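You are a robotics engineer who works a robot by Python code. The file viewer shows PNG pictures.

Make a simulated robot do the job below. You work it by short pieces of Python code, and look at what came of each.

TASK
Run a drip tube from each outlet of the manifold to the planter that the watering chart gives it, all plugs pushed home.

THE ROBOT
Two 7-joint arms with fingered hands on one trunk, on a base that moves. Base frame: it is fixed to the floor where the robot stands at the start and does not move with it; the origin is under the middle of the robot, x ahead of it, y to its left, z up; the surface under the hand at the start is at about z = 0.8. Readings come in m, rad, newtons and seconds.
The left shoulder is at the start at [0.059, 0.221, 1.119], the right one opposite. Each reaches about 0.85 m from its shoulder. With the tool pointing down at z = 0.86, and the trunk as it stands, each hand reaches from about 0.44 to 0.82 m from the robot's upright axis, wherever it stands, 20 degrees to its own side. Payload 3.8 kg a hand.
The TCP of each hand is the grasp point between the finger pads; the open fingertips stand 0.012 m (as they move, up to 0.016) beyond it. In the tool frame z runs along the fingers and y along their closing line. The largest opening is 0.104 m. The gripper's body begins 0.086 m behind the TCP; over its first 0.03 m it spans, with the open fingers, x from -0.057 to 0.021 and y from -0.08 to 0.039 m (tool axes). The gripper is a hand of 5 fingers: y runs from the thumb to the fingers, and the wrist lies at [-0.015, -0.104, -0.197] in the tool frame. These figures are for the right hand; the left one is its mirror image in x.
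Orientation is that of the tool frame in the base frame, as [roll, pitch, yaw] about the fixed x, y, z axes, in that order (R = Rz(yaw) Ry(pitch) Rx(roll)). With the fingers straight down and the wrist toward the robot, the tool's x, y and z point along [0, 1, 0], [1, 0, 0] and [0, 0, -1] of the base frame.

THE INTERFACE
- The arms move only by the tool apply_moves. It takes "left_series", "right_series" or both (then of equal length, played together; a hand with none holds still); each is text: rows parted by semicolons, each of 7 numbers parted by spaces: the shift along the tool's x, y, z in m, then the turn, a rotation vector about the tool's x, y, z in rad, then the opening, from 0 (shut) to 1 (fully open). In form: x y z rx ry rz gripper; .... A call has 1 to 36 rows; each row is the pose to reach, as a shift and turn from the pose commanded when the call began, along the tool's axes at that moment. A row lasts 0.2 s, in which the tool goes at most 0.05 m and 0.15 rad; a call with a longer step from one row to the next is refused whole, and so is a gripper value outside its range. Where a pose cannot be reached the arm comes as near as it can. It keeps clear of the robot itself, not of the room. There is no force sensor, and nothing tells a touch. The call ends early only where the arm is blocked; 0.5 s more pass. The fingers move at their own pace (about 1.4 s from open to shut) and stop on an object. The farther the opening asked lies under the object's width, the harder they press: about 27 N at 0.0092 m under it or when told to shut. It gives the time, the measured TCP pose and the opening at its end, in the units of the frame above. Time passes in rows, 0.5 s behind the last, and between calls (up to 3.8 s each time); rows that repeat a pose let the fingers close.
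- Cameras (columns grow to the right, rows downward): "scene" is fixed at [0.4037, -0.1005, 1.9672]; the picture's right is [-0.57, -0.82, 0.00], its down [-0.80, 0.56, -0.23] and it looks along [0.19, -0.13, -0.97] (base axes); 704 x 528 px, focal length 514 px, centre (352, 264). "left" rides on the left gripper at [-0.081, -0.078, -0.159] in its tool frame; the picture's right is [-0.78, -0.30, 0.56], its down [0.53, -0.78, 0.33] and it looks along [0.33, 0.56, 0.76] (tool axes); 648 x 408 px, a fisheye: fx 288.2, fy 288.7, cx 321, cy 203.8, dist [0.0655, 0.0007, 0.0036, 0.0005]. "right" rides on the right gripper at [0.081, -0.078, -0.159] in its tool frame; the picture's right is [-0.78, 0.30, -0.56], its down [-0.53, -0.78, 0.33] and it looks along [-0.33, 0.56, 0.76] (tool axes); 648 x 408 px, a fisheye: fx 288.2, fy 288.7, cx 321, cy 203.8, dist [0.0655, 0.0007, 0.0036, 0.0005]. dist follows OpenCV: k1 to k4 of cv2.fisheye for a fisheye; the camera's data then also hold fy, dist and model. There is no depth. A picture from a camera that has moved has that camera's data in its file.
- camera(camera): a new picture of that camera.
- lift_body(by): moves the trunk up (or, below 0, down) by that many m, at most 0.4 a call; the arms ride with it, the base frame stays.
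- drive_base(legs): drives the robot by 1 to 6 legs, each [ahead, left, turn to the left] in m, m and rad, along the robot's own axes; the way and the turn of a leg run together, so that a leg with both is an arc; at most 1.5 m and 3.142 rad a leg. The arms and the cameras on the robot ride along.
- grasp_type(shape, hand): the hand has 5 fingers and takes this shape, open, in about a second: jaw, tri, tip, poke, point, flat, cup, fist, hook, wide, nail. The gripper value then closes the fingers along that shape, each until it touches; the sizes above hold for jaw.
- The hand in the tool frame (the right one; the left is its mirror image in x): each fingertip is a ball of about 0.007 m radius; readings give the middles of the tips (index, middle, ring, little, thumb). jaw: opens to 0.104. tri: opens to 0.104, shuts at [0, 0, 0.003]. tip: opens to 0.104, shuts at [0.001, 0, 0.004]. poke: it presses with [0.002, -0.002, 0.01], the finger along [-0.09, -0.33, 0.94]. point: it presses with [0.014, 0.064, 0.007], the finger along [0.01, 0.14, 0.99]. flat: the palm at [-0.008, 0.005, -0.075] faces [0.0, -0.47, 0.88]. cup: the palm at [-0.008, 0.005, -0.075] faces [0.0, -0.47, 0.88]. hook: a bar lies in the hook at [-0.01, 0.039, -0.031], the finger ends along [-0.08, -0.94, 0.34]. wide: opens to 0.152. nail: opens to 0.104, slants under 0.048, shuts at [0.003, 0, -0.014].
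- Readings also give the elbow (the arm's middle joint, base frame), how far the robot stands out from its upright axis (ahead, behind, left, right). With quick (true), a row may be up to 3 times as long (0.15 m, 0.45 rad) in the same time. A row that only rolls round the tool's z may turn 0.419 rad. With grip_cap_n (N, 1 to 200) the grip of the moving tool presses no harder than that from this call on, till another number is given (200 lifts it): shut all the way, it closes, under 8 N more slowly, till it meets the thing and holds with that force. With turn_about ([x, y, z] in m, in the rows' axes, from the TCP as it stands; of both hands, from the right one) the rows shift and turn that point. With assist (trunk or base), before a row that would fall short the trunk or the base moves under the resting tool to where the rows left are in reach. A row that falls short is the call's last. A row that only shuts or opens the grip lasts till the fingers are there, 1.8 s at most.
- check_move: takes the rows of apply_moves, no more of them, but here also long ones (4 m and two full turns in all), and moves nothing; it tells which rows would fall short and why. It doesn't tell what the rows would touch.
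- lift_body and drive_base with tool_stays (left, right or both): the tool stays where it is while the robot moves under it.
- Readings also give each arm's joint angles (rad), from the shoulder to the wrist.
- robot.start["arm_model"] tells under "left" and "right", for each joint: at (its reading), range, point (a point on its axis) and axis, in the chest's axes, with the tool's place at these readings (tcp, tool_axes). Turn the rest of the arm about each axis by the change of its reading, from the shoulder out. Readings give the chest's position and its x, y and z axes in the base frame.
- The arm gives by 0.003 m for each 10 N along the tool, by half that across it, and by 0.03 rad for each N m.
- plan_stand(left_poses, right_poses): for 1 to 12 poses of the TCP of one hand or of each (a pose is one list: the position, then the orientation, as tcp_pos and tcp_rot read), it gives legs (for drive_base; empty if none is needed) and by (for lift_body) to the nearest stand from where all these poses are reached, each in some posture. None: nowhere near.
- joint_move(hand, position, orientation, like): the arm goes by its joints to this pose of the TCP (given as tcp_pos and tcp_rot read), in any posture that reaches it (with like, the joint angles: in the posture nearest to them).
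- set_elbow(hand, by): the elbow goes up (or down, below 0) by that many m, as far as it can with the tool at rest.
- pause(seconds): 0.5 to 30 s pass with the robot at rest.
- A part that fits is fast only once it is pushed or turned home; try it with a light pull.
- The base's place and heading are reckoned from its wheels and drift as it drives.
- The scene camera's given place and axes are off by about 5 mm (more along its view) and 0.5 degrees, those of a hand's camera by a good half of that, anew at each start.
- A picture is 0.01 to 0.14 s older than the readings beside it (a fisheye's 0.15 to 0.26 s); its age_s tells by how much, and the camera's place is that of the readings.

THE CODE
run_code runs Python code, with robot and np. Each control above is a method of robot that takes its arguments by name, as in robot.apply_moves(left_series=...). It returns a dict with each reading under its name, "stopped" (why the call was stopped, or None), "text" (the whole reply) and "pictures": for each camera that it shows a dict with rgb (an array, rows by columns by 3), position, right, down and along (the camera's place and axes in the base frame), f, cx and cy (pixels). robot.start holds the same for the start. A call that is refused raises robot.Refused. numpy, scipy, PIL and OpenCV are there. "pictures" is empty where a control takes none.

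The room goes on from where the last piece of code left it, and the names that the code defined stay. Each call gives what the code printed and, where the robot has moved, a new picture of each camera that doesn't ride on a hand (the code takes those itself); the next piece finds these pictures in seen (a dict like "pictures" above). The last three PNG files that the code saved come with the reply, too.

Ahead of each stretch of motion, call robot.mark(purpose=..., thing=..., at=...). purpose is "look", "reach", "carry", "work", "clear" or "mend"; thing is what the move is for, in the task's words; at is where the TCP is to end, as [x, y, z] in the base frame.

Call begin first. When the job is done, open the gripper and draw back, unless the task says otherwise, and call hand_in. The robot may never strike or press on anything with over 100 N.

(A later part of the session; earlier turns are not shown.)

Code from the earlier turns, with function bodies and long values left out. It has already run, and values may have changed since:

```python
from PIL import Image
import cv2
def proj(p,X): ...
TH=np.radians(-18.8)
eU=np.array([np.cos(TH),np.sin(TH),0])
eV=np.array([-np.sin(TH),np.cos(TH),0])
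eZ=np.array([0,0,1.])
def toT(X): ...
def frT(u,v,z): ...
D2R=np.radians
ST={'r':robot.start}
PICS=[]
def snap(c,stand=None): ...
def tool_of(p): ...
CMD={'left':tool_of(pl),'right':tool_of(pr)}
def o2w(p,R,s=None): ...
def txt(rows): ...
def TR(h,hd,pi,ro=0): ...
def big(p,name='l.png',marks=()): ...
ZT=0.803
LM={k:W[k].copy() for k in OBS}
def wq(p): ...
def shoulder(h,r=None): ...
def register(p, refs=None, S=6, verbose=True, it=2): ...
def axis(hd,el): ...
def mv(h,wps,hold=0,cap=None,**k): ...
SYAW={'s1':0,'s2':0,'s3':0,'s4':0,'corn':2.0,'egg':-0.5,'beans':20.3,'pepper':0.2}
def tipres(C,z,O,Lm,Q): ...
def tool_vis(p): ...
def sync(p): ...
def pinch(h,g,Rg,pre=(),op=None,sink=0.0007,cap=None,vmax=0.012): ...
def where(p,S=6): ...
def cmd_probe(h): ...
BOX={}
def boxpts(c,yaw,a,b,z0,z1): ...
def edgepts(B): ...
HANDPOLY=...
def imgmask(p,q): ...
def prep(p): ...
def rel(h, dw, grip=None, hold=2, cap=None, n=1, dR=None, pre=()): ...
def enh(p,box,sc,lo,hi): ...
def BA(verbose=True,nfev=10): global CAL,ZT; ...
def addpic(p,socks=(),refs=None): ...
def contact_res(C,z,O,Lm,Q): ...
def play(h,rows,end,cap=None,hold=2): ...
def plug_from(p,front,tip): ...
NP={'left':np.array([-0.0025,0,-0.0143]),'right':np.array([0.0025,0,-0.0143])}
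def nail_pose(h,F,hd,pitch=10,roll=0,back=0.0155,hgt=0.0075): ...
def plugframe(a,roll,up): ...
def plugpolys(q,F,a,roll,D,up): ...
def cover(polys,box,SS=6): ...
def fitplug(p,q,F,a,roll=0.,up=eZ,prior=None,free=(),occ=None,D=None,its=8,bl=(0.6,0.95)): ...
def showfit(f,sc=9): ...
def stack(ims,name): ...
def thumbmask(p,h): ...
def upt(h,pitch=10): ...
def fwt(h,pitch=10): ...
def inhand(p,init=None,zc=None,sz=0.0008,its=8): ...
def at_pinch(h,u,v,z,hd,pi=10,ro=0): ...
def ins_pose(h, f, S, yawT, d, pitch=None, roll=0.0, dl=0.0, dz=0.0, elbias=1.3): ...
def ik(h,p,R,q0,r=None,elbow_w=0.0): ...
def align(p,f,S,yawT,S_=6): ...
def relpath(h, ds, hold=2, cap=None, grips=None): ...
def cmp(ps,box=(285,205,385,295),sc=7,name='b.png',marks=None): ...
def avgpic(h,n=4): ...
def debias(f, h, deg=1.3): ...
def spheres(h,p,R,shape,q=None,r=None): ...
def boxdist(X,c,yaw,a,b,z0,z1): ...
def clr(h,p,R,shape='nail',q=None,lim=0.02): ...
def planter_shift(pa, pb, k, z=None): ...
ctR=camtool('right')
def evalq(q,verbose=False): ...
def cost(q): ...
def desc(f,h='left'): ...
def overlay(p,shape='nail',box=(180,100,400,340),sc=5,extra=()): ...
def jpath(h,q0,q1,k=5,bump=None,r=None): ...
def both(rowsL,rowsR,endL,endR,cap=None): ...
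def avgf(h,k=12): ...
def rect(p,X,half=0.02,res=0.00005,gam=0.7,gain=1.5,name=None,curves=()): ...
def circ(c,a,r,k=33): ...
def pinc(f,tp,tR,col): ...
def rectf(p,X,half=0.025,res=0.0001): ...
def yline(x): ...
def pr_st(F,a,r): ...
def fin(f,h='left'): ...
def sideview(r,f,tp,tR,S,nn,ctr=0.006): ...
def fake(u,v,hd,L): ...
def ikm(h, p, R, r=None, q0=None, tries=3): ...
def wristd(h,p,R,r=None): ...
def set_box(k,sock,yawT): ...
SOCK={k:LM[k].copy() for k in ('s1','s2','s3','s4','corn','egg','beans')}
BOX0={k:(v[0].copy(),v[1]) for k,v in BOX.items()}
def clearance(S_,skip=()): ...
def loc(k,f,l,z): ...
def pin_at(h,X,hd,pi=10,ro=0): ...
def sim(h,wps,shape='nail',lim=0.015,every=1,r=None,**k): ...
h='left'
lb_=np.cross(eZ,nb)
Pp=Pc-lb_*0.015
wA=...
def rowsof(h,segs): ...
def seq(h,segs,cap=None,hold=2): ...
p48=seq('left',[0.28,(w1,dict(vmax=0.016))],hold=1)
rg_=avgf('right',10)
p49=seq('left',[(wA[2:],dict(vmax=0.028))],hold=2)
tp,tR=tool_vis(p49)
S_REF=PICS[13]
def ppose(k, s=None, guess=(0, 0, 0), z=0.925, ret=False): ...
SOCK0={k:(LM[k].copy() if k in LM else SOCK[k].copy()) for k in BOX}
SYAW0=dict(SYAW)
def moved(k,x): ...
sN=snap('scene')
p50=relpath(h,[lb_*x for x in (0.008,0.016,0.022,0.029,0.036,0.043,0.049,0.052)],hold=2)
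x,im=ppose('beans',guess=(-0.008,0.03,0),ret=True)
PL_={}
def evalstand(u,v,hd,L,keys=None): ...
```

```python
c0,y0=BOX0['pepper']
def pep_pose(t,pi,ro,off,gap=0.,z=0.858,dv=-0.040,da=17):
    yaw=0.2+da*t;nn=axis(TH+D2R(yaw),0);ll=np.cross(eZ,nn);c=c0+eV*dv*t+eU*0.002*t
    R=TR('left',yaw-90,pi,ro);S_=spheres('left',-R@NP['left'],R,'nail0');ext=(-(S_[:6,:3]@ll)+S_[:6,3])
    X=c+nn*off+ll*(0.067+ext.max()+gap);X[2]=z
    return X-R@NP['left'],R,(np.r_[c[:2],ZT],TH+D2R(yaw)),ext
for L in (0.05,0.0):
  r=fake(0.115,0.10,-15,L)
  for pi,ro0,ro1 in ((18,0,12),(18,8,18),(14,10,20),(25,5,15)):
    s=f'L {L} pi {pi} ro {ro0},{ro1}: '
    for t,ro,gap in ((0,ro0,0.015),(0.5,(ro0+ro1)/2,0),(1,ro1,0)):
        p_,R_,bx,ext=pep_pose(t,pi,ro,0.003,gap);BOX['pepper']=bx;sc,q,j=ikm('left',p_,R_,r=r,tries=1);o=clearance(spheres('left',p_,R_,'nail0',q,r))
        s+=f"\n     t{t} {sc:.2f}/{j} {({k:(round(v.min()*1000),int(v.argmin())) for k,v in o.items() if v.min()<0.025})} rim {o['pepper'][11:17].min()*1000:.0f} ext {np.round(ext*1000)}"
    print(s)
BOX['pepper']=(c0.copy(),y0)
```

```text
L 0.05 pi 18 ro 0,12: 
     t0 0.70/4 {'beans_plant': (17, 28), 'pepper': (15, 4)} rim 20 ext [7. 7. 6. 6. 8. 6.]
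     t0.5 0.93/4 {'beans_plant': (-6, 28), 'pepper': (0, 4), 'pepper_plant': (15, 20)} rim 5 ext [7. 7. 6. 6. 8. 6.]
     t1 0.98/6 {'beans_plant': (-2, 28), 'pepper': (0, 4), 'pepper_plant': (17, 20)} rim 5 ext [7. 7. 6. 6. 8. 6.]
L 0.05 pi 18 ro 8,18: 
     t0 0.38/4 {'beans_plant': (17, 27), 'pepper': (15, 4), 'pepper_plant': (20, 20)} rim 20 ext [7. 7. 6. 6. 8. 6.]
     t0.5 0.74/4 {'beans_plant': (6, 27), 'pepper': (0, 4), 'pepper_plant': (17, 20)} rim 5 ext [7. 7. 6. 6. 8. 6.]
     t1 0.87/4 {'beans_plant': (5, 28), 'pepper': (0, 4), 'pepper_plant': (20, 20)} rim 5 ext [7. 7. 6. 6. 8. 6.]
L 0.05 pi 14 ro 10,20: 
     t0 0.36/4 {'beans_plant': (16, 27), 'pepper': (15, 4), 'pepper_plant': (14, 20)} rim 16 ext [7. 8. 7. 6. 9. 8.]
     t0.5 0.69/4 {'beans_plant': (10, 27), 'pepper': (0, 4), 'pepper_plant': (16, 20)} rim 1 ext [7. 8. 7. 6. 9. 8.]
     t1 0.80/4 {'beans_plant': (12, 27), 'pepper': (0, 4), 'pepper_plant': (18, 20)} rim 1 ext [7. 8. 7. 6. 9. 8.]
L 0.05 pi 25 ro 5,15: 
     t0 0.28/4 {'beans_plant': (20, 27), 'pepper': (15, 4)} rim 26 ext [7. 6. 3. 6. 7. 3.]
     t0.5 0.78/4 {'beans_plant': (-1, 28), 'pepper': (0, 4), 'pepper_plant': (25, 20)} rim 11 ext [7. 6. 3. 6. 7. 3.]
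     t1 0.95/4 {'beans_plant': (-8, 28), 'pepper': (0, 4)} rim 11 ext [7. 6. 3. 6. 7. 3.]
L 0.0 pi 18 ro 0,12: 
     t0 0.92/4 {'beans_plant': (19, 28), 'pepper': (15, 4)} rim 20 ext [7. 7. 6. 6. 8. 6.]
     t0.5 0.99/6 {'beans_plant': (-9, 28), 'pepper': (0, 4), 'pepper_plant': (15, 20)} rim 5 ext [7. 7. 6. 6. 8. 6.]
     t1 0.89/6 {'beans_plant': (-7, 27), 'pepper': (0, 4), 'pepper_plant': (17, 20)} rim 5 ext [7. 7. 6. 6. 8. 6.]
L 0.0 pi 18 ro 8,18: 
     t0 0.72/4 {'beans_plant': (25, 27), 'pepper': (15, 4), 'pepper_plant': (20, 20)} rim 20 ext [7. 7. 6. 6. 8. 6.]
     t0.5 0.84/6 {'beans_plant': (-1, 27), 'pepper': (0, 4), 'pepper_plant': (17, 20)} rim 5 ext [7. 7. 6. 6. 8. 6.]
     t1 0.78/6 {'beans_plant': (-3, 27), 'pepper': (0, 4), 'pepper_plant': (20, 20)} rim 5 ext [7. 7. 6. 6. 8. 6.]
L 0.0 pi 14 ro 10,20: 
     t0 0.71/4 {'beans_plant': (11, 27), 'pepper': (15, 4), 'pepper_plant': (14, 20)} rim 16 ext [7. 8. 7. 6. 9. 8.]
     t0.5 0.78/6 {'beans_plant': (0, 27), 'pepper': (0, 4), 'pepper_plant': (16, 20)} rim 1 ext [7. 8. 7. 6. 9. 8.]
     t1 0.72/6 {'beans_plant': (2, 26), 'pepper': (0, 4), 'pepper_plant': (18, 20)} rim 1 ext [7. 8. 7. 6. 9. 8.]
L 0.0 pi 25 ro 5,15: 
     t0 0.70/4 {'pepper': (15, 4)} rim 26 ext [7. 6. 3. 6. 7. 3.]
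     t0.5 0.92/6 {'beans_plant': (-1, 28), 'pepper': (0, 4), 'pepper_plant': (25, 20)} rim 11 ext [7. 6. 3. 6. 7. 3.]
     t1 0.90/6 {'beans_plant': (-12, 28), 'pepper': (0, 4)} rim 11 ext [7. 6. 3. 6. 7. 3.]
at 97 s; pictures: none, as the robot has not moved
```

```python
tg={'A2':frT(0.48,0.15,0.87),'corn':frT(0.589,0.14,0.866),'s1':SOCK['s1'],'s3':SOCK['s3'],'B':frT(0.72,-0.03,0.88),'D':frT(0.82,-0.36,0.90),'pep':frT(0.777,0.33,0.866),'C':frT(0.55,-0.1,0.81)}
hp_=HANDPOLY.copy();hp_[:,0]=642-hp_[:,0];hp_=hp_.astype(np.float32)
rM=fake(0.115,0.10,-15,0.05);rR=fake(0.15,-0.23,-15,0.05)
for hd in (130,145,160,175):
  for pi,ro in ((0,0),(0,-20),(20,-20),(-15,-15),(20,0)):
    R=TR('right',hd,pi,ro);p=frT(0.50,-0.27,0.89);C=p+R@ctR['position'];o={}
    for k,X in tg.items():
        uv=proj(ctR,R.T@(X-p));okk=(8<uv[0]<640)&(8<uv[1]<400)&(np.hypot(uv[0]-321,uv[1]-204)<330)&(cv2.pointPolygonTest(hp_,(float(uv[0]),float(uv[1])),True)<-5)
        if okk: o[k]=round(np.linalg.norm(X-C),2)
    print(hd,pi,ro,np.round(toT(C),2),[round(ikm('right',p,R,r=r_,tries=2)[0],2) for r_ in (rM,rR)],o)
```

```text
130 0 0 [ 0.39 -0.26  1.05] [np.float64(0.6), np.float64(0.27)] {'s3': np.float64(0.58), 'B': np.float64(0.43), 'C': np.float64(0.33)}
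130 0 -20 [ 0.35 -0.29  1.01] [np.float64(0.6), np.float64(0.12)] {'corn': np.float64(0.51), 's1': np.float64(0.67), 's3': np.float64(0.62), 'B': np.float64(0.47), 'C': np.float64(0.34)}
130 20 -20 [ 0.39 -0.34  1.03] [np.float64(0.8), np.float64(0.29)] {'A2': np.float64(0.52), 'corn': np.float64(0.54), 's1': np.float64(0.68), 's3': np.float64(0.62), 'B': np.float64(0.48), 'D': np.float64(0.45), 'pep': np.float64(0.79), 'C': np.float64(0.36)}
130 -15 -15 [ 0.34 -0.25  1.  ] [np.float64(0.4), np.float64(0.09)] {'s1': np.float64(0.65), 's3': np.float64(0.6), 'B': np.float64(0.45), 'C': np.float64(0.32)}
130 20 0 [ 0.43 -0.3   1.06] [np.float64(0.73), np.float64(0.39)] {'A2': np.float64(0.5), 's1': np.float64(0.64), 's3': np.float64(0.58), 'B': np.float64(0.44), 'D': np.float64(0.43), 'C': np.float64(0.35)}
145 0 0 [ 0.39 -0.29  1.05] [np.float64(0.72), np.float64(0.33)] {'s1': np.float64(0.65), 's3': np.float64(0.59), 'B': np.float64(0.45), 'C': np.float64(0.34)}
145 0 -20 [ 0.36 -0.33  1.01] [np.float64(0.78), np.float64(0.23)] {'A2': np.float64(0.51), 'corn': np.float64(0.54), 's1': np.float64(0.69), 's3': np.float64(0.63), 'B': np.float64(0.48), 'pep': np.float64(0.79), 'C': np.float64(0.36)}
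145 20 -20 [ 0.41 -0.37  1.03] [np.float64(0.6), np.float64(0.45)] {'A2': np.float64(0.54), 'corn': np.float64(0.56), 's1': np.float64(0.69), 's3': np.float64(0.62), 'B': np.float64(0.48), 'pep': np.float64(0.8), 'C': np.float64(0.37)}
145 -15 -15 [ 0.34 -0.29  1.  ] [np.float64(0.55), np.float64(0.12)] {'s1': np.float64(0.68), 's3': np.float64(0.62), 'B': np.float64(0.47), 'C': np.float64(0.34)}
145 20 0 [ 0.44 -0.32  1.06] [np.float64(0.62), np.float64(0.52)] {'corn': np.float64(0.52), 's1': np.float64(0.65), 's3': np.float64(0.58), 'B': np.float64(0.44), 'C': np.float64(0.35)}
160 0 0 [ 0.4  -0.31  1.05] [np.float64(0.69), np.float64(0.42)] {'corn': np.float64(0.52), 's1': np.float64(0.66), 's3': np.float64(0.6), 'B': np.float64(0.46), 'pep': np.float64(0.77), 'C': np.float64(0.35)}
160 0 -20 [ 0.38 -0.36  1.01] [np.float64(0.69), np.float64(0.36)] {'A2': np.float64(0.54), 'corn': np.float64(0.56), 'pep': np.float64(0.81), 'C': np.float64(0.37)}
160 20 -20 [ 0.44 -0.39  1.03] [np.float64(0.44), np.float64(0.63)] {'A2': np.float64(0.56), 'corn': np.float64(0.57), 's1': np.float64(0.69), 'pep': np.float64(0.81)}
160 -15 -15 [ 0.35 -0.33  1.  ] [np.float64(0.72), np.float64(0.2)] {'corn': np.float64(0.54), 's1': np.float64(0.7), 'B': np.float64(0.49), 'pep': np.float64(0.8), 'C': np.float64(0.36)}
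160 20 0 [ 0.45 -0.33  1.06] [np.float64(0.54), np.float64(0.67)] {'corn': np.float64(0.53), 's1': np.float64(0.65), 's3': np.float64(0.58), 'B': np.float64(0.44), 'pep': np.float64(0.76), 'C': np.float64(0.36)}
175 0 0 [ 0.41 -0.34  1.05] [np.float64(0.6), np.float64(0.52)] {'A2': np.float64(0.52), 'corn': np.float64(0.54), 's1': np.float64(0.67), 's3': np.float64(0.61), 'B': np.float64(0.47), 'pep': np.float64(0.78), 'C': np.float64(0.36)}
175 0 -20 [ 0.41 -0.39  1.01] [np.float64(0.52), np.float64(0.52)] {'A2': np.float64(0.56), 'corn': np.float64(0.58), 'pep': np.float64(0.82)}
175 20 -20 [ 0.47 -0.4   1.03] [np.float64(0.27), np.float64(0.69)] {'A2': np.float64(0.57), 'corn': np.float64(0.58), 's1': np.float64(0.68), 's3': np.float64(0.6), 'pep': np.float64(0.81)}
175 -15 -15 [ 0.37 -0.37  1.  ] [np.float64(0.68), np.float64(0.33)] {'A2': np.float64(0.54), 'corn': np.float64(0.57), 'pep': np.float64(0.82), 'C': np.float64(0.37)}
175 20 0 [ 0.47 -0.34  1.06] [np.float64(0.45), np.float64(0.66)] {'A2': np.float64(0.53), 'corn': np.float64(0.54), 's1': np.float64(0.64), 's3': np.float64(0.57), 'B': np.float64(0.44), 'pep': np.float64(0.77)}
at 97 s; pictures: none, as the robot has not moved
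```

```python
register(rg_);sync(rg_)
qRn=np.array(ST['r']['right_joint angles'])
PC2,RC2=at_pinch('right',0.53,-0.116,1.0,96,10);sc,qC,j=ikm('right',PC2,RC2,q0=np.array([0.8,0.6,-0.8,1.8,1.3,-1.5,0.8]));print(sc,qC,j)
jp=jpath('right',qRn,qC,4);print([np.round(toT(a),3).tolist() for a,b,c in jp])
wR=[(frT(0.485,0.095,0.925),jp[0][1],0.45),(frT(0.50,0.02,0.95),jp[1][1],0.6),(frT(0.52,-0.055,0.97),jp[2][1],0.8),(PC2,RC2,1.0)]
sim('right',wR,'jaw',lim=0.04,every=2)
p0,R0=o2w(*CMD['left'])
wL=[(p0-lb_*0.022+eZ*0.01,R0,0),at_pinch('left',0.712,0.31,0.95,8,6,14)+(0,),at_pinch('left',0.735,0.345,1.03,-25,10,10)+(0,),at_pinch('left',0.755,0.40,1.045,-55,14,8)+(0,)]
sim('left',wL,'nail0',lim=0.025,every=1)
```

```text
reg 72 n 280 dp [-1.66  1.35  3.07 -1.19 -1.79  0.66] sd [0.21 0.2  0.1  0.8  0.68 0.42]
0.4302729973643403 [ 0.7432  0.8564 -0.8384  2.0826  0.8623 -1.1969  0.6671] 4
[[0.508, 0.087, 0.897], [0.527, 0.009, 0.911], [0.535, -0.061, 0.941], [0.53, -0.116, 0.985]]
rows 18 every row is in reach
0 [0.487 0.149 0.904] [ 0.71  0.05 -0.92  1.18  1.41 -1.57  1.57] 0.0 {'table': (30.0, 1)}
2 [0.49  0.12  0.916] [ 0.71  0.16 -0.91  1.35  1.36 -1.55  1.53] 0.0 {'table': (37.6, 1)}
4 [0.494 0.084 0.93 ] [ 0.7   0.28 -0.89  1.52  1.3  -1.51  1.46] 0.0 {}
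6 [0.501 0.046 0.946] [ 0.72  0.39 -0.88  1.66  1.23 -1.49  1.36] 0.0 {}
8 [0.508 0.007 0.962] [ 0.74  0.5  -0.87  1.79  1.16 -1.45  1.23] 0.0 {}
10 [ 0.518 -0.032  0.975] [ 0.76  0.6  -0.86  1.87  1.09 -1.41  1.08] 0.0 {}
12 [ 0.525 -0.066  0.985] [ 0.77  0.7  -0.85  1.95  1.02 -1.34  0.93] 0.0 {'egg': (33.6, 1)}
14 [ 0.529 -0.091  0.993] [ 0.77  0.77 -0.85  2.01  0.95 -1.28  0.81] 0.0 {'egg': (31.8, 1)}
16 [ 0.53  -0.109  0.998] [ 0.77  0.84 -0.86  2.06  0.89 -1.22  0.71] 0.0 {}
17 [ 0.53  -0.116  1.   ] [ 0.76  0.87 -0.86  2.08  0.87 -1.19  0.68] 0.0 {'egg_plant': (40.0, 1)}
rows 14 every row is in reach
0 [0.7   0.309 0.854] [ 0.9   0.78 -1.05  1.3   0.87 -1.67  2.62] 0.0 {'beans': (20.6, 2)}
1 [0.704 0.308 0.874] [ 0.93  0.8  -1.05  1.33  0.87 -1.71  2.58] 0.0 {'beans': (21.1, 12)}
2 [0.708 0.309 0.909] [ 0.98  0.83 -1.05  1.39  0.87 -1.77  2.53] 0.0 {'beans': (19.6, 2)}
3 [0.711 0.31  0.945] [ 1.03  0.85 -1.05  1.44  0.87 -1.84  2.47] 0.0 {}
4 [0.716 0.312 0.969] [ 1.07  0.89 -1.05  1.49  0.86 -1.84  2.37] 0.0 {}
5 [0.721 0.319 0.991] [ 1.1   0.94 -1.05  1.54  0.86 -1.82  2.25] 0.0 {}
6 [0.726 0.328 1.01 ] [ 1.12  0.99 -1.05  1.58  0.85 -1.78  2.12] 0.0 {}
7 [0.731 0.338 1.024] [ 1.13  1.04 -1.05  1.62  0.85 -1.72  1.99] 0.0 {}
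8 [0.736 0.348 1.032] [ 1.13  1.1  -1.04  1.64  0.86 -1.64  1.87] 0.0 {}
9 [0.741 0.359 1.037] [ 1.12  1.15 -1.03  1.65  0.89 -1.55  1.74] 0.0 {}
10 [0.745 0.37  1.041] [ 1.11  1.2  -1.02  1.65  0.92 -1.45  1.62] 0.0 {}
11 [0.749 0.381 1.043] [ 1.1   1.25 -1.01  1.64  0.96 -1.36  1.5 ] 0.0 {}
12 [0.752 0.392 1.045] [ 1.09  1.28 -1.01  1.63  1.   -1.29  1.39] 0.0 {}
13 [0.755 0.4   1.045] [ 1.08  1.3  -1.    1.61  1.04 -1.23  1.29] 0.0 {}
at 97 s; pictures: scene
```

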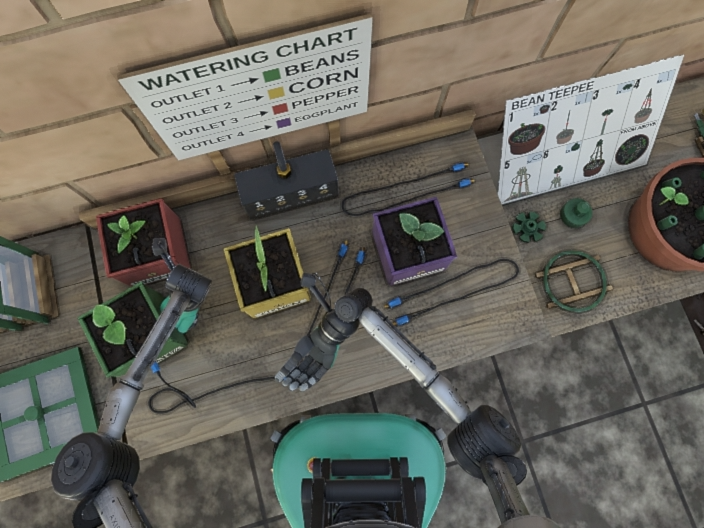

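```python
PC2,RC2=at_pinch('right',0.505,-0.135,1.0,96,10)
wR=[(frT(0.48,0.09,0.925),jp[0][1],0.3),(frT(0.49,0.01,0.95),jp[1][1],0.3),(frT(0.50,-0.07,0.97),jp[2][1],0.3),(PC2,RC2,0.3)]
rR_,eR=rowsof('right',[(wR,{})]);rL_,eL=rowsof('left',[(wL,dict(n=len(rR_)))])
robot.mark(purpose='reach',thing='pepper planter (left hand); right hand toward the tube for the eggplant',at=[float(x) for x in wL[-1][0]])
l51,r51=both(rL_,rR_,eL,eR)
r=robot.lift_body(by=-0.08,tool_stays='left');ST['r']=r;print(r['stopped'],r['t'],r['chest position'],r['left_joint angles'],r['right_joint angles'],toT(np.array(r['left_elbow'])))
l52=snap('left');r52=snap('right');l52['read']=r;r52['read']=r
for p in (l52,r52): CMD[p['cam']]=tool_of(p);where(p);sync(p)
x=ppose('beans',guess=(-0.005,0.034,-4));moved('beans',x);big(l52);big(r52,'r.png')
```

```text
pics 77 78 t 101.4 stopped None []
 qR [0.663, 0.979, -0.778, 2.157, 0.908, -1.145, 0.648] qL [1.072, 1.304, -1.002, 1.606, 1.038, -1.223, 1.297]
None 103.3 [0.1441, 0.0575, 1.1783] [1.258, 1.356, -0.923, 1.677, 1.117, -1.41, 1.248] [0.559, 0.93, -0.6, 2.238, 0.859, -1.236, 0.618] [0.3673 0.5524 1.1517]
reg 79 n 153 dp [-0.91 -0.61 -0.04  1.82 -2.    0.79] sd [0.39 0.63 0.44 1.44 1.06 0.78]
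  seen tcpT [0.7536 0.4007 1.0315] off cmd (T,mm) [0.59 1.36 0.71] mrad(tool) [-2.2  1.5  1. ]
reg 80 n 741 dp [-2.49 -0.67  0.64 -0.45 -0.06  0.47] sd [0.08 0.09 0.06 0.25 0.23 0.14]
  seen tcpT [ 0.5052 -0.1366  0.906 ] off cmd (T,mm) [-0.18  2.32 -1.3 ] mrad(tool) [0.2 0.2 0.6]
  beans: shift u -4.9 v 32.8 mm (|33.2|) turn -4.3 cost 0.42
  socket beans [0.5891 0.4287 0.866 ] 16.0
at 103 s; pictures: scene, l.png, r.png
```

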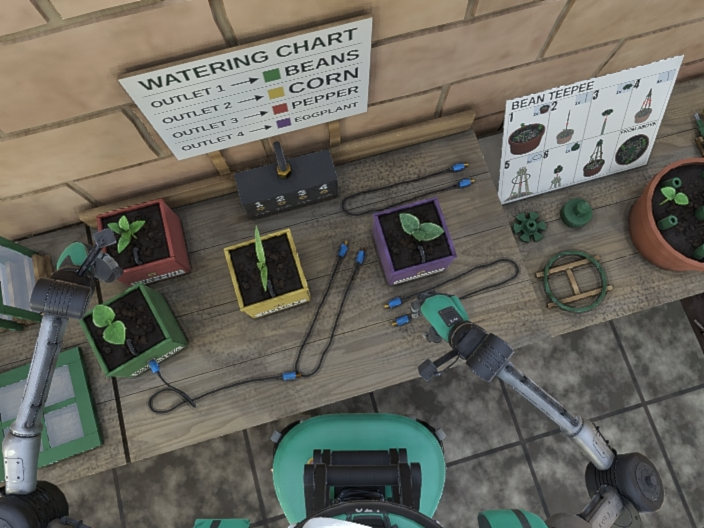

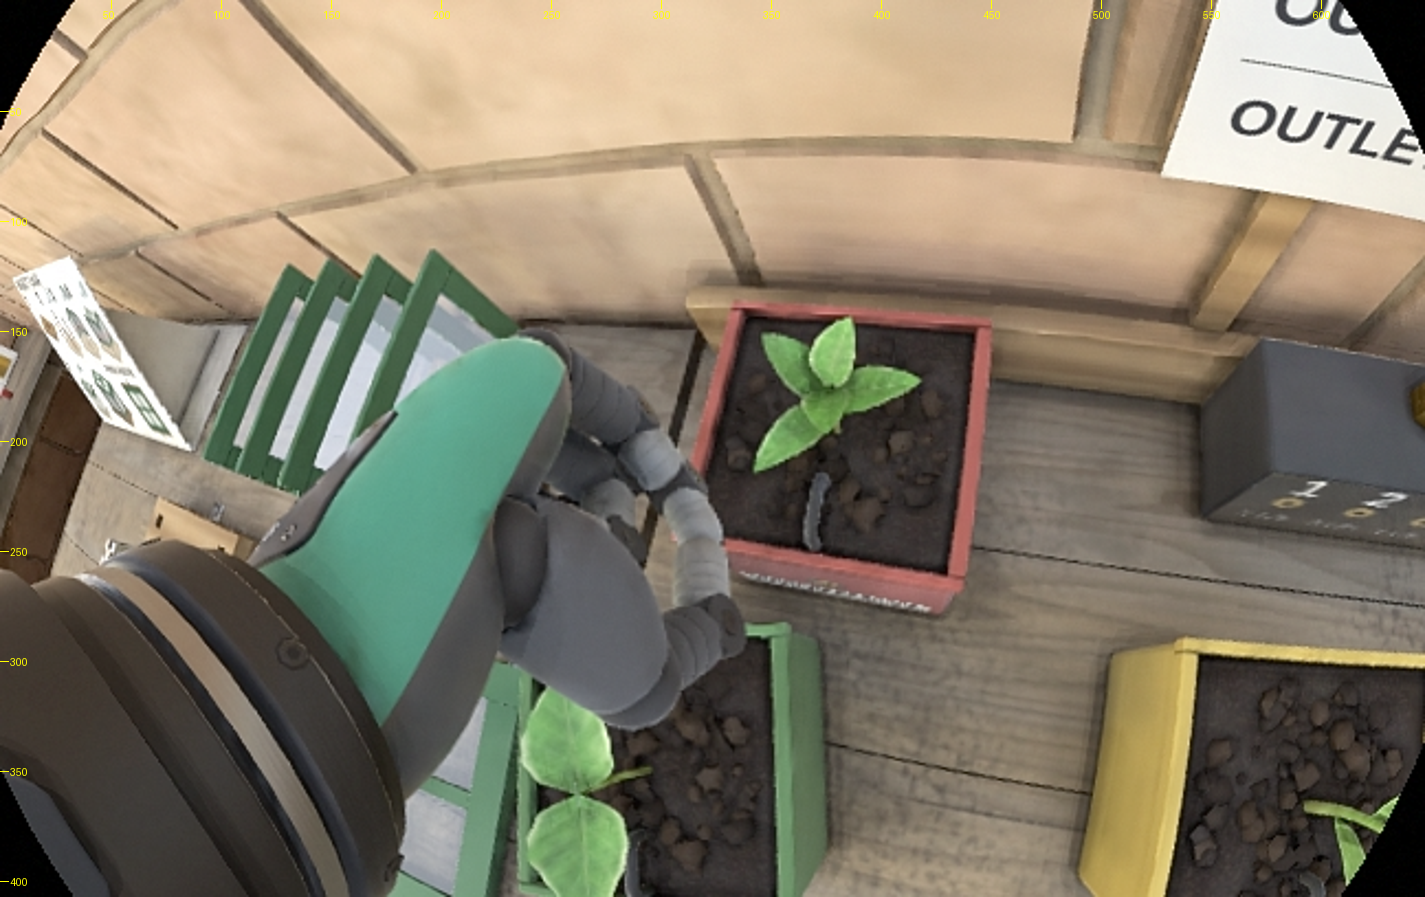

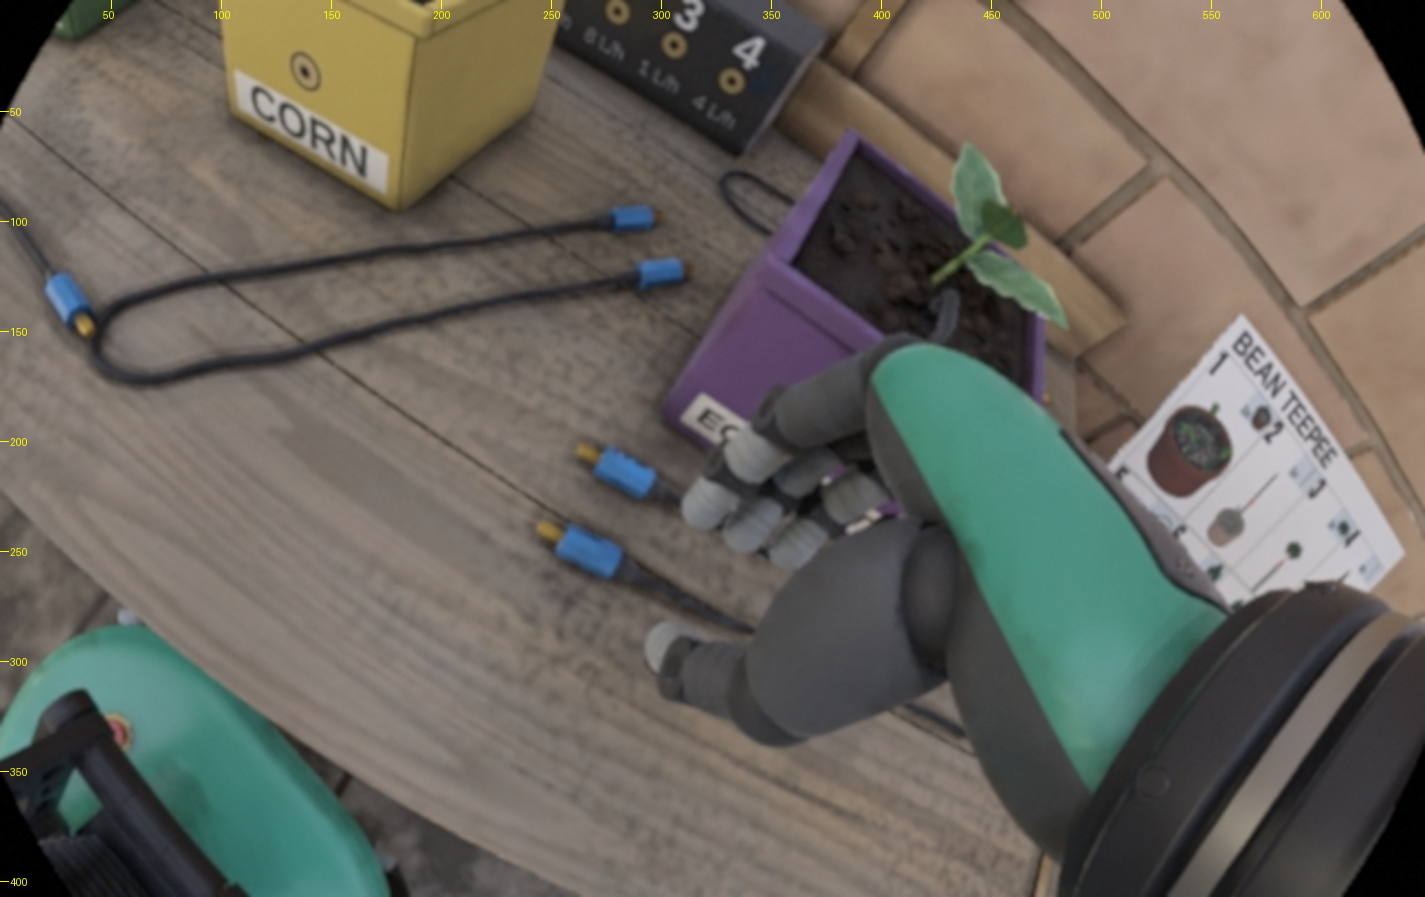

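```python
h='left'
Pa,Ra_,_,_=pep_pose(0,20,8,0.003,0.016,z=0.864);Pb,Rb_,_,_=pep_pose(0,20,8,0.003,0.022,z=0.95)
wL=[at_pinch('left',0.80,0.465,1.025,-78,18,8)+(0,),(Pb,Rb_,0),(Pa,Ra_,0)]
sim('left',wL,'nail0',lim=0.025,vmax=0.03)
```

```text
rows 11 left hand would fall short: row 11 (row 11: the arm is stretched; short by 0.018 m and 0.0 rad; the last pose is in reach with the trunk moved by -0.15 m; with assist the robot looks for a place from which the rows are in reach)
0 [0.762 0.417 1.045] [ 1.25  1.37 -0.92  1.62  1.17 -1.35  1.12] 0.0 {}
1 [0.773 0.433 1.042] [ 1.24  1.37 -0.91  1.53  1.24 -1.28  0.95] 0.0 {}
2 [0.785 0.45  1.035] [ 1.23  1.34 -0.9   1.4   1.33 -1.23  0.74] 0.0 {}
3 [0.799 0.464 1.026] [ 1.24  1.29 -0.88  1.24  1.42 -1.2   0.49] 0.0 {}
4 [0.816 0.475 1.01 ] [ 1.26  1.2  -0.87  1.05  1.45 -1.19  0.3 ] 0.0 {}
5 [0.834 0.484 0.983] [ 1.3   1.07 -0.86  0.8   1.48 -1.19  0.08] 0.0 {}
6 [0.844 0.489 0.954] [ 1.35  0.94 -0.85  0.54  1.5  -1.18 -0.15] 0.0 {}
7 [0.845 0.489 0.928] [ 1.32  0.9  -0.84  0.46  1.52 -1.15 -0.21] 0.0 {'pepper': (19.0, 1)}
8 [0.845 0.488 0.903] [ 1.31  0.86 -0.83  0.38  1.53 -1.11 -0.27] 0.0 {'pepper': (16.9, 4)}
9 [0.845 0.485 0.881] [ 1.33  0.79 -0.83  0.24  1.54 -1.08 -0.36] 0.0 {'pepper': (17.7, 5)}
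10 [0.845 0.483 0.864] [ 1.32  0.76 -0.79  0.19  1.53 -1.05 -0.4 ] 0.14 {'beans_plant': (22.9, 27), 'pepper': (16.0, 4)}
at 103 s; pictures: scene
```

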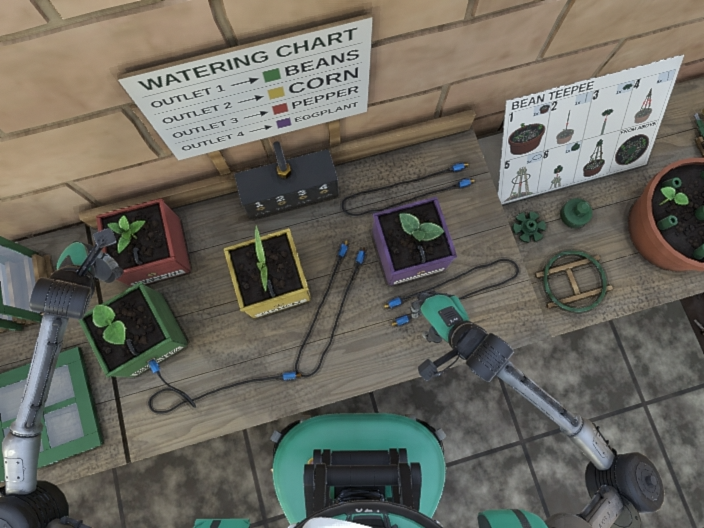

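```python
Pa,Ra_,_,_=pep_pose(0,19,0,-0.010,0.015,z=0.864);Pb,Rb_,_,_=pep_pose(0,19,2,-0.010,0.021,z=0.95)
wL=[at_pinch('left',0.797,0.465,1.025,-78,17,5)+(0,),(Pb,Rb_,0),(Pa,Ra_,0)]
sim('left',wL,'nail0',lim=0.025,vmax=0.03,every=2)
wP=[pep_pose(t,19,16*t,-0.010,g_,z=0.864)[:2]+(0,) for t,g_ in ((0,0),(0.33,-0.002),(0.66,-0.003),(1,-0.003))]
rows,end=rowsof('left',[(wL,dict(vmax=0.03)),(wP,dict(vmax=0.008,wmax=0.06,ease=False))]);print(len(rows),robot.check_move(left_series=txt(rows))['text'].split('\n')[0])
q=np.array([1.3,0.9,-0.85,0.7,1.5,-1.1,-0.2])
for w in wP:
    q,_=ik(h,w[0],w[1],q);print(np.round(q,2),clr(h,w[0],w[1],'nail0',q,0.025))
```

```text
rows 11 every row is in reach
0 [0.762 0.416 1.045] [ 1.25  1.37 -0.92  1.63  1.16 -1.35  1.13] 0.0 {}
2 [0.783 0.449 1.036] [ 1.22  1.37 -0.9   1.45  1.31 -1.19  0.77] 0.0 {}
4 [0.809 0.474 1.011] [ 1.2   1.28 -0.88  1.19  1.47 -1.1   0.35] 0.0 {}
6 [0.832 0.488 0.953] [ 1.15  1.14 -0.84  0.89  1.6  -1.02 -0.03] 0.0 {}
8 [0.832 0.487 0.902] [ 1.05  1.1  -0.83  0.85  1.66 -0.91 -0.11] 0.0 {'pepper': (16.4, 4)}
10 [0.832 0.482 0.864] [ 0.98  1.06 -0.82  0.81  1.7  -0.83 -0.17] 0.0 {'beans_plant': (24.3, 19), 'pepper': (15.0, 4)}
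20 every row is in reach
[ 0.96  1.07 -0.8   0.87  1.65 -0.82 -0.1 ] {'beans_plant': (11.9, 19), 'pepper': (0.0, 4)}
[ 0.98  1.08 -0.86  0.97  1.52 -0.86  0.18] {'beans_plant': (0.3, 19), 'pepper': (-20.3, 4), 'pepper_plant': (18.3, 16)}
[ 1.02  1.08 -0.9   1.02  1.42 -0.93  0.4 ] {'beans_plant': (0.7, 19), 'pepper': (-32.7, 3), 'pepper_plant': (1.8, 16)}
[ 1.05  1.06 -0.93  1.04  1.36 -1.02  0.58] {'beans': (18.4, 5), 'beans_plant': (4.4, 19), 'pepper': (-45.4, 0), 'pepper_plant': (-7.5, 16)}
at 103 s; pictures: scene
```

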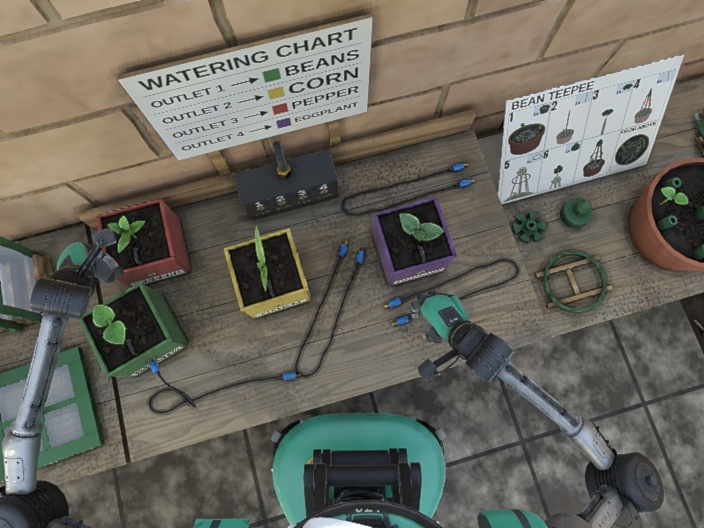

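```python
robot.mark(purpose='reach',thing='pepper planter, whose socket is behind the beans planter',at=[float(x) for x in Pa])
p53=seq('left',[(wL,dict(vmax=0.03))],hold=2);where(p53);big(p53)
tp,tR=tool_vis(p53);print(clr(h,tp,tR,'nail0',lim=0.03))
```

```text
pic 82 rows 13 t 106.0 stopped None gap 0.0 tips [-0.0037, 0.0034, -0.0138] [-0.0023, -0.007, -0.0151] []
  q [0.965, 1.049, -0.78, 0.796, 1.682, -0.841, -0.187] elbowT [0.407  0.504  1.0815]
reg 82 n 25 dp [ 0.4  -0.32 -0.49  0.03  1.29 -0.78] sd [0.69 0.59 0.67 2.13 2.   1.99]
  seen tcpT [0.8311 0.4806 0.8487] off cmd (T,mm) [-0.6   1.2  -0.96] mrad(tool) [ 1.4 -7.5  0.8]
{'beans_plant': (26.1, 19), 'pepper': (16.4, 4)}
at 106 s; pictures: scene, l.png
```

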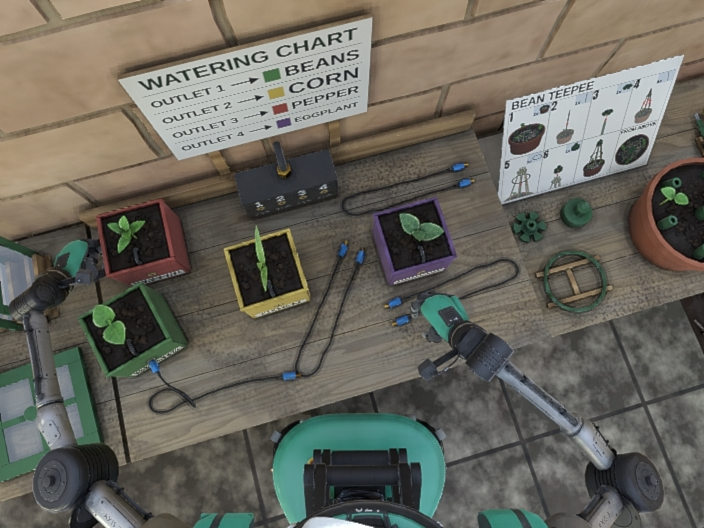

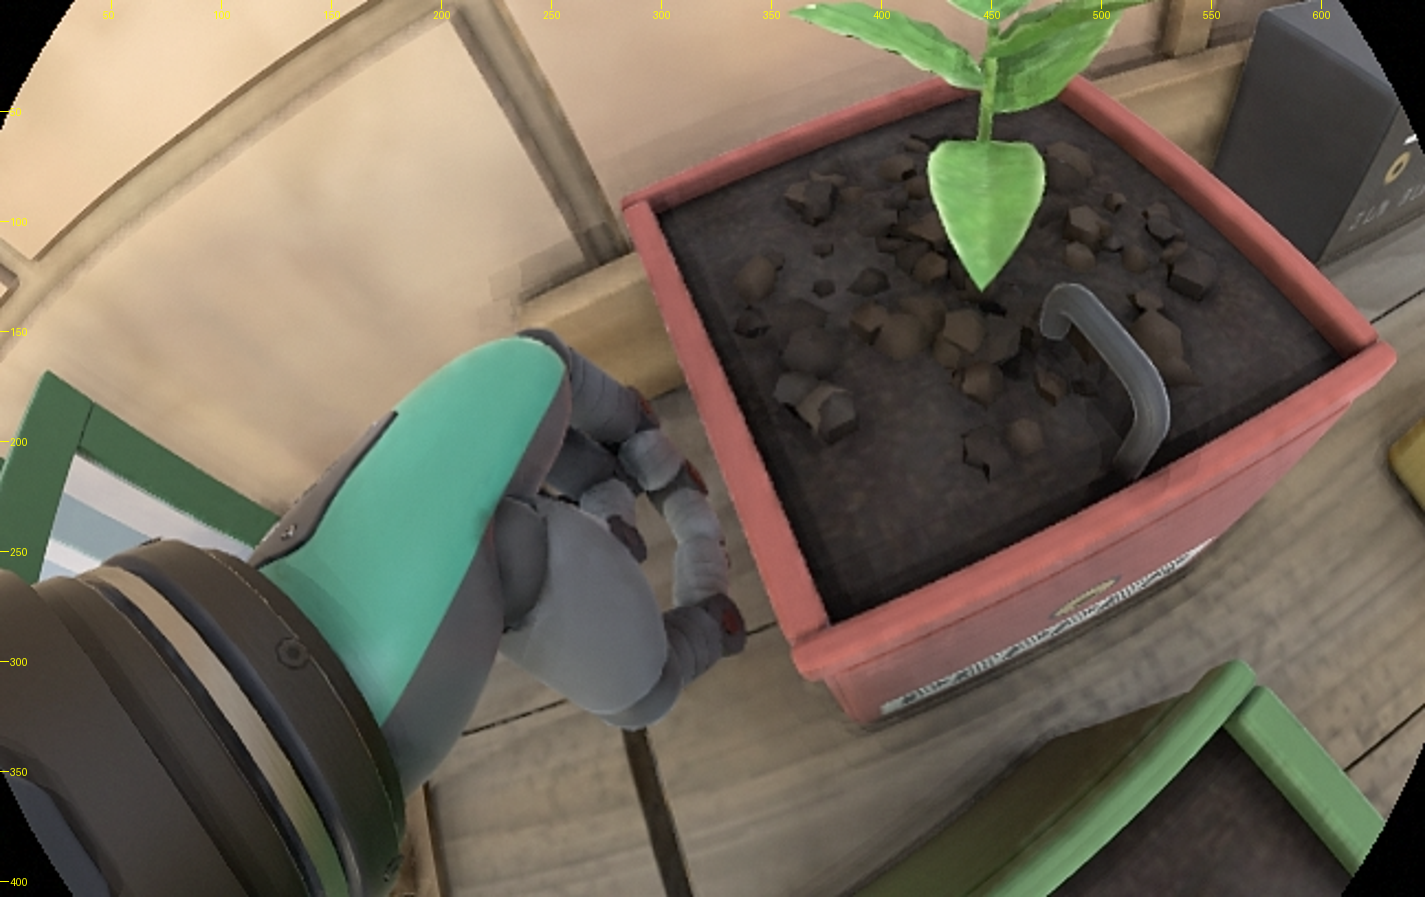

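```python
sync(p53)
wP=[pep_pose(t,19,16*np.sqrt(t) if t else 3,-0.010,g_,z=0.864)[:2]+(0,) for t,g_ in ((0,0),(0.3,-0.002),(0.6,-0.003),(0.93,-0.003))]
robot.mark(purpose='work',thing='slide the pepper planter 4 cm so that its socket is free',at=[float(x) for x in wP[-1][0]])
p54=seq('left',[(wP,dict(vmax=0.008,wmax=0.06,ease=False))],hold=2);where(p54);big(p54)
x=ppose('pepper',guess=(0.0,-0.037,15));xb=ppose('beans',guess=(-0.005,0.033,-4))
```

```text
pic 83 rows 11 t 108.4 stopped None gap 0.0 tips [-0.0037, 0.0034, -0.0138] [-0.0023, -0.007, -0.0151] []
  q [1.093, 1.073, -1.007, 1.016, 1.412, -0.984, 0.546] elbowT [0.4129 0.5055 1.0964]
reg 83 n 44 dp [-0.56 -0.26  0.33  0.66 -0.56  1.14] sd [0.55 0.56 0.64 2.08 1.99 1.88]
  seen tcpT [0.8119 0.422  0.8486] off cmd (T,mm) [ 0.58  4.23 -1.63] mrad(tool) [-7.   1.2 -4.8]
  pepper: shift u 1.0 v -41.2 mm (|41.2|) turn 12.9 cost 0.51
  beans: shift u -4.9 v 33.0 mm (|33.3|) turn -4.3 cost 0.41
at 108 s; pictures: scene, l.png
```

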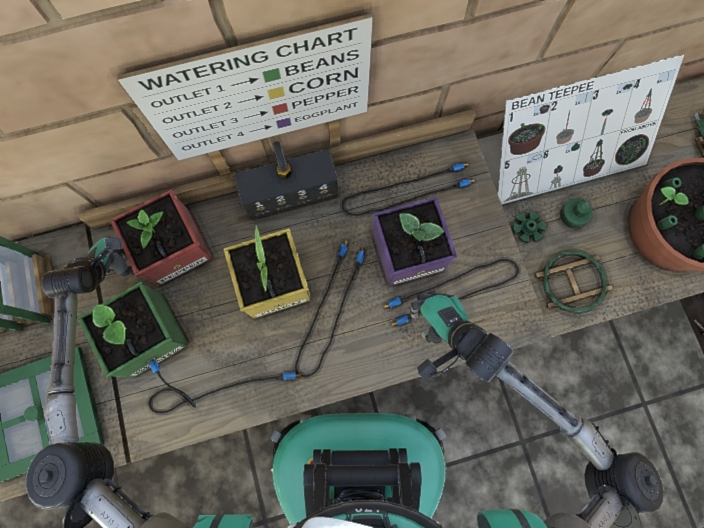

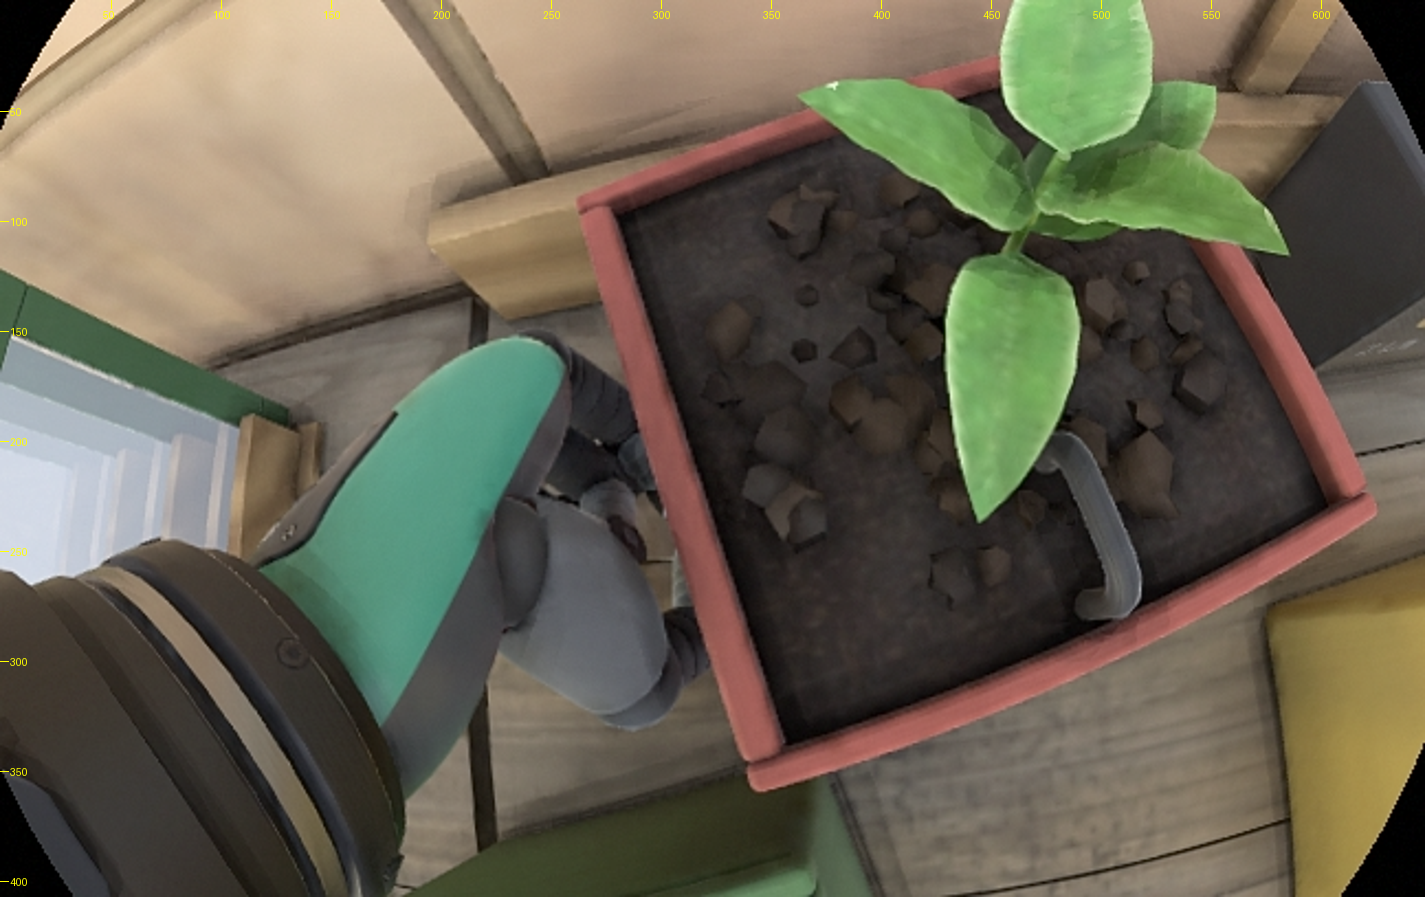

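```python
moved('pepper',x);sync(p54)
def corn_pose(depth,pi=62,z=0.868):
    R=TR('left',2,pi);return loc('corn',depth,0,z)-R@np.array([0,0,-0.014]),R
Pw,Rw_=corn_pose(-0.04,60,0.885)
sc,qW,j=ikm('left',Pw,Rw_);print(sc,np.round(qW,2),j)
p0,R0=o2w(*CMD['left']);lp=np.cross(eZ,axis(TH+D2R(13),0))
wL=[(p0+lp*0.018+eZ*0.012,R0,0),at_pinch('left',0.795,0.44,0.97,-72,19,14)+(0,),at_pinch('left',0.755,0.385,1.035,-58,22,10)+(0,),at_pinch('left',0.65,0.28,1.03,-32,35,4)+(0.3,),at_pinch('left',0.575,0.18,0.96,-8,52,0)+(0.8,),(Pw,Rw_,1.0)]
sim('left',wL,'open',lim=0.02,every=1)
```

```text
socket pepper [0.7768 0.3352 0.866 ] 13.1
0.31662854622674247 [ 0.04 -0.08 -0.58  1.93 -1.29 -1.69  2.49] 2
rows 19 left hand would fall short: row 14, 15, 16, 17, 18, 19 (row 14: joint 4, 6, 7 at its end (1 is at the shoulder); short by 0.011 m and 0.035 rad; another posture of the arm reaches the last pose; with assist the robot looks for a place from which the rows are i
0 [0.811 0.443 0.873] [ 1.09  1.11 -0.99  1.03  1.44 -1.    0.51] 0.0 {'beans': (10.1, 3), 'beans_plant': (13.2, 15), 'pepper': (13.9, 3)}
1 [0.807 0.443 0.894] [ 1.1   1.16 -0.99  1.09  1.44 -1.03  0.56] 0.0 {'beans': (6.3, 3), 'pepper': (15.3, 0)}
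2 [0.803 0.442 0.924] [ 1.13  1.2  -0.97  1.16  1.42 -1.08  0.6 ] 0.0 {'beans': (-1.6, 3), 'pepper': (11.5, 3)}
3 [0.798 0.441 0.957] [ 1.17  1.24 -0.96  1.23  1.41 -1.14  0.65] 0.0 {'beans': (17.1, 3), 'pepper': (12.5, 0)}
4 [0.789 0.435 0.987] [ 1.19  1.3  -0.95  1.35  1.38 -1.17  0.78] 0.0 {'beans_plant': (19.5, 6)}
5 [0.774 0.412 1.019] [ 1.21  1.37 -0.93  1.53  1.31 -1.21  1.02] 0.0 {}
6 [0.755 0.385 1.035] [ 1.21  1.42 -0.93  1.72  1.23 -1.24  1.28] 0.0 {'pepper_plant': (14.4, 0)}
7 [0.732 0.361 1.035] [ 1.18  1.48 -0.94  1.91  1.12 -1.24  1.56] 0.0 {'pepper_plant': (7.4, 0)}
8 [0.706 0.335 1.034] [ 1.16  1.51 -0.96  2.09  1.   -1.29  1.85] 0.0 {'beans_plant': (18.4, 2)}
9 [0.678 0.31  1.032] [ 1.15  1.5  -0.97  2.25  0.88 -1.4   2.12] 0.0 {}
10 [0.654 0.284 1.03 ] [ 1.14  1.43 -0.99  2.36  0.76 -1.56  2.36] 0.0 {}
11 [0.631 0.26  1.025] [ 1.12  1.32 -1.03  2.44  0.61 -1.76  2.56] 0.0 {}
12 [0.608 0.235 1.011] [ 1.09  1.16 -1.12  2.49  0.44 -1.96  2.73] 0.0 {}
13 [0.589 0.212 0.993] [ 1.38  1.09 -1.52  2.49  0.44 -2.01  3.  ] 1.07 {}
14 [0.578 0.192 0.973] [ 1.08  1.04 -1.36  2.47  0.2  -2.01  3.  ] 3.35 {}
15 [0.575 0.175 0.954] [ 0.21  0.29 -0.69  2.29 -0.9  -2.01  2.26] 0.0 {}
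16 [0.578 0.16  0.931] [ 0.22  0.24 -0.74  2.17 -0.96 -1.99  2.38] 0.0 {'corn': (16.9, 0)}
17 [0.583 0.149 0.908] [ 0.22  0.2  -0.76  2.05 -1.01 -1.97  2.5 ] 0.0 {'corn': (17.0, 0)}
18 [0.59  0.139 0.887] [ 0.24  0.16 -0.77  1.93 -1.03 -1.95  2.6 ] 0.0 {'corn': (13.3, 0)}
at 108 s; pictures: scene
```

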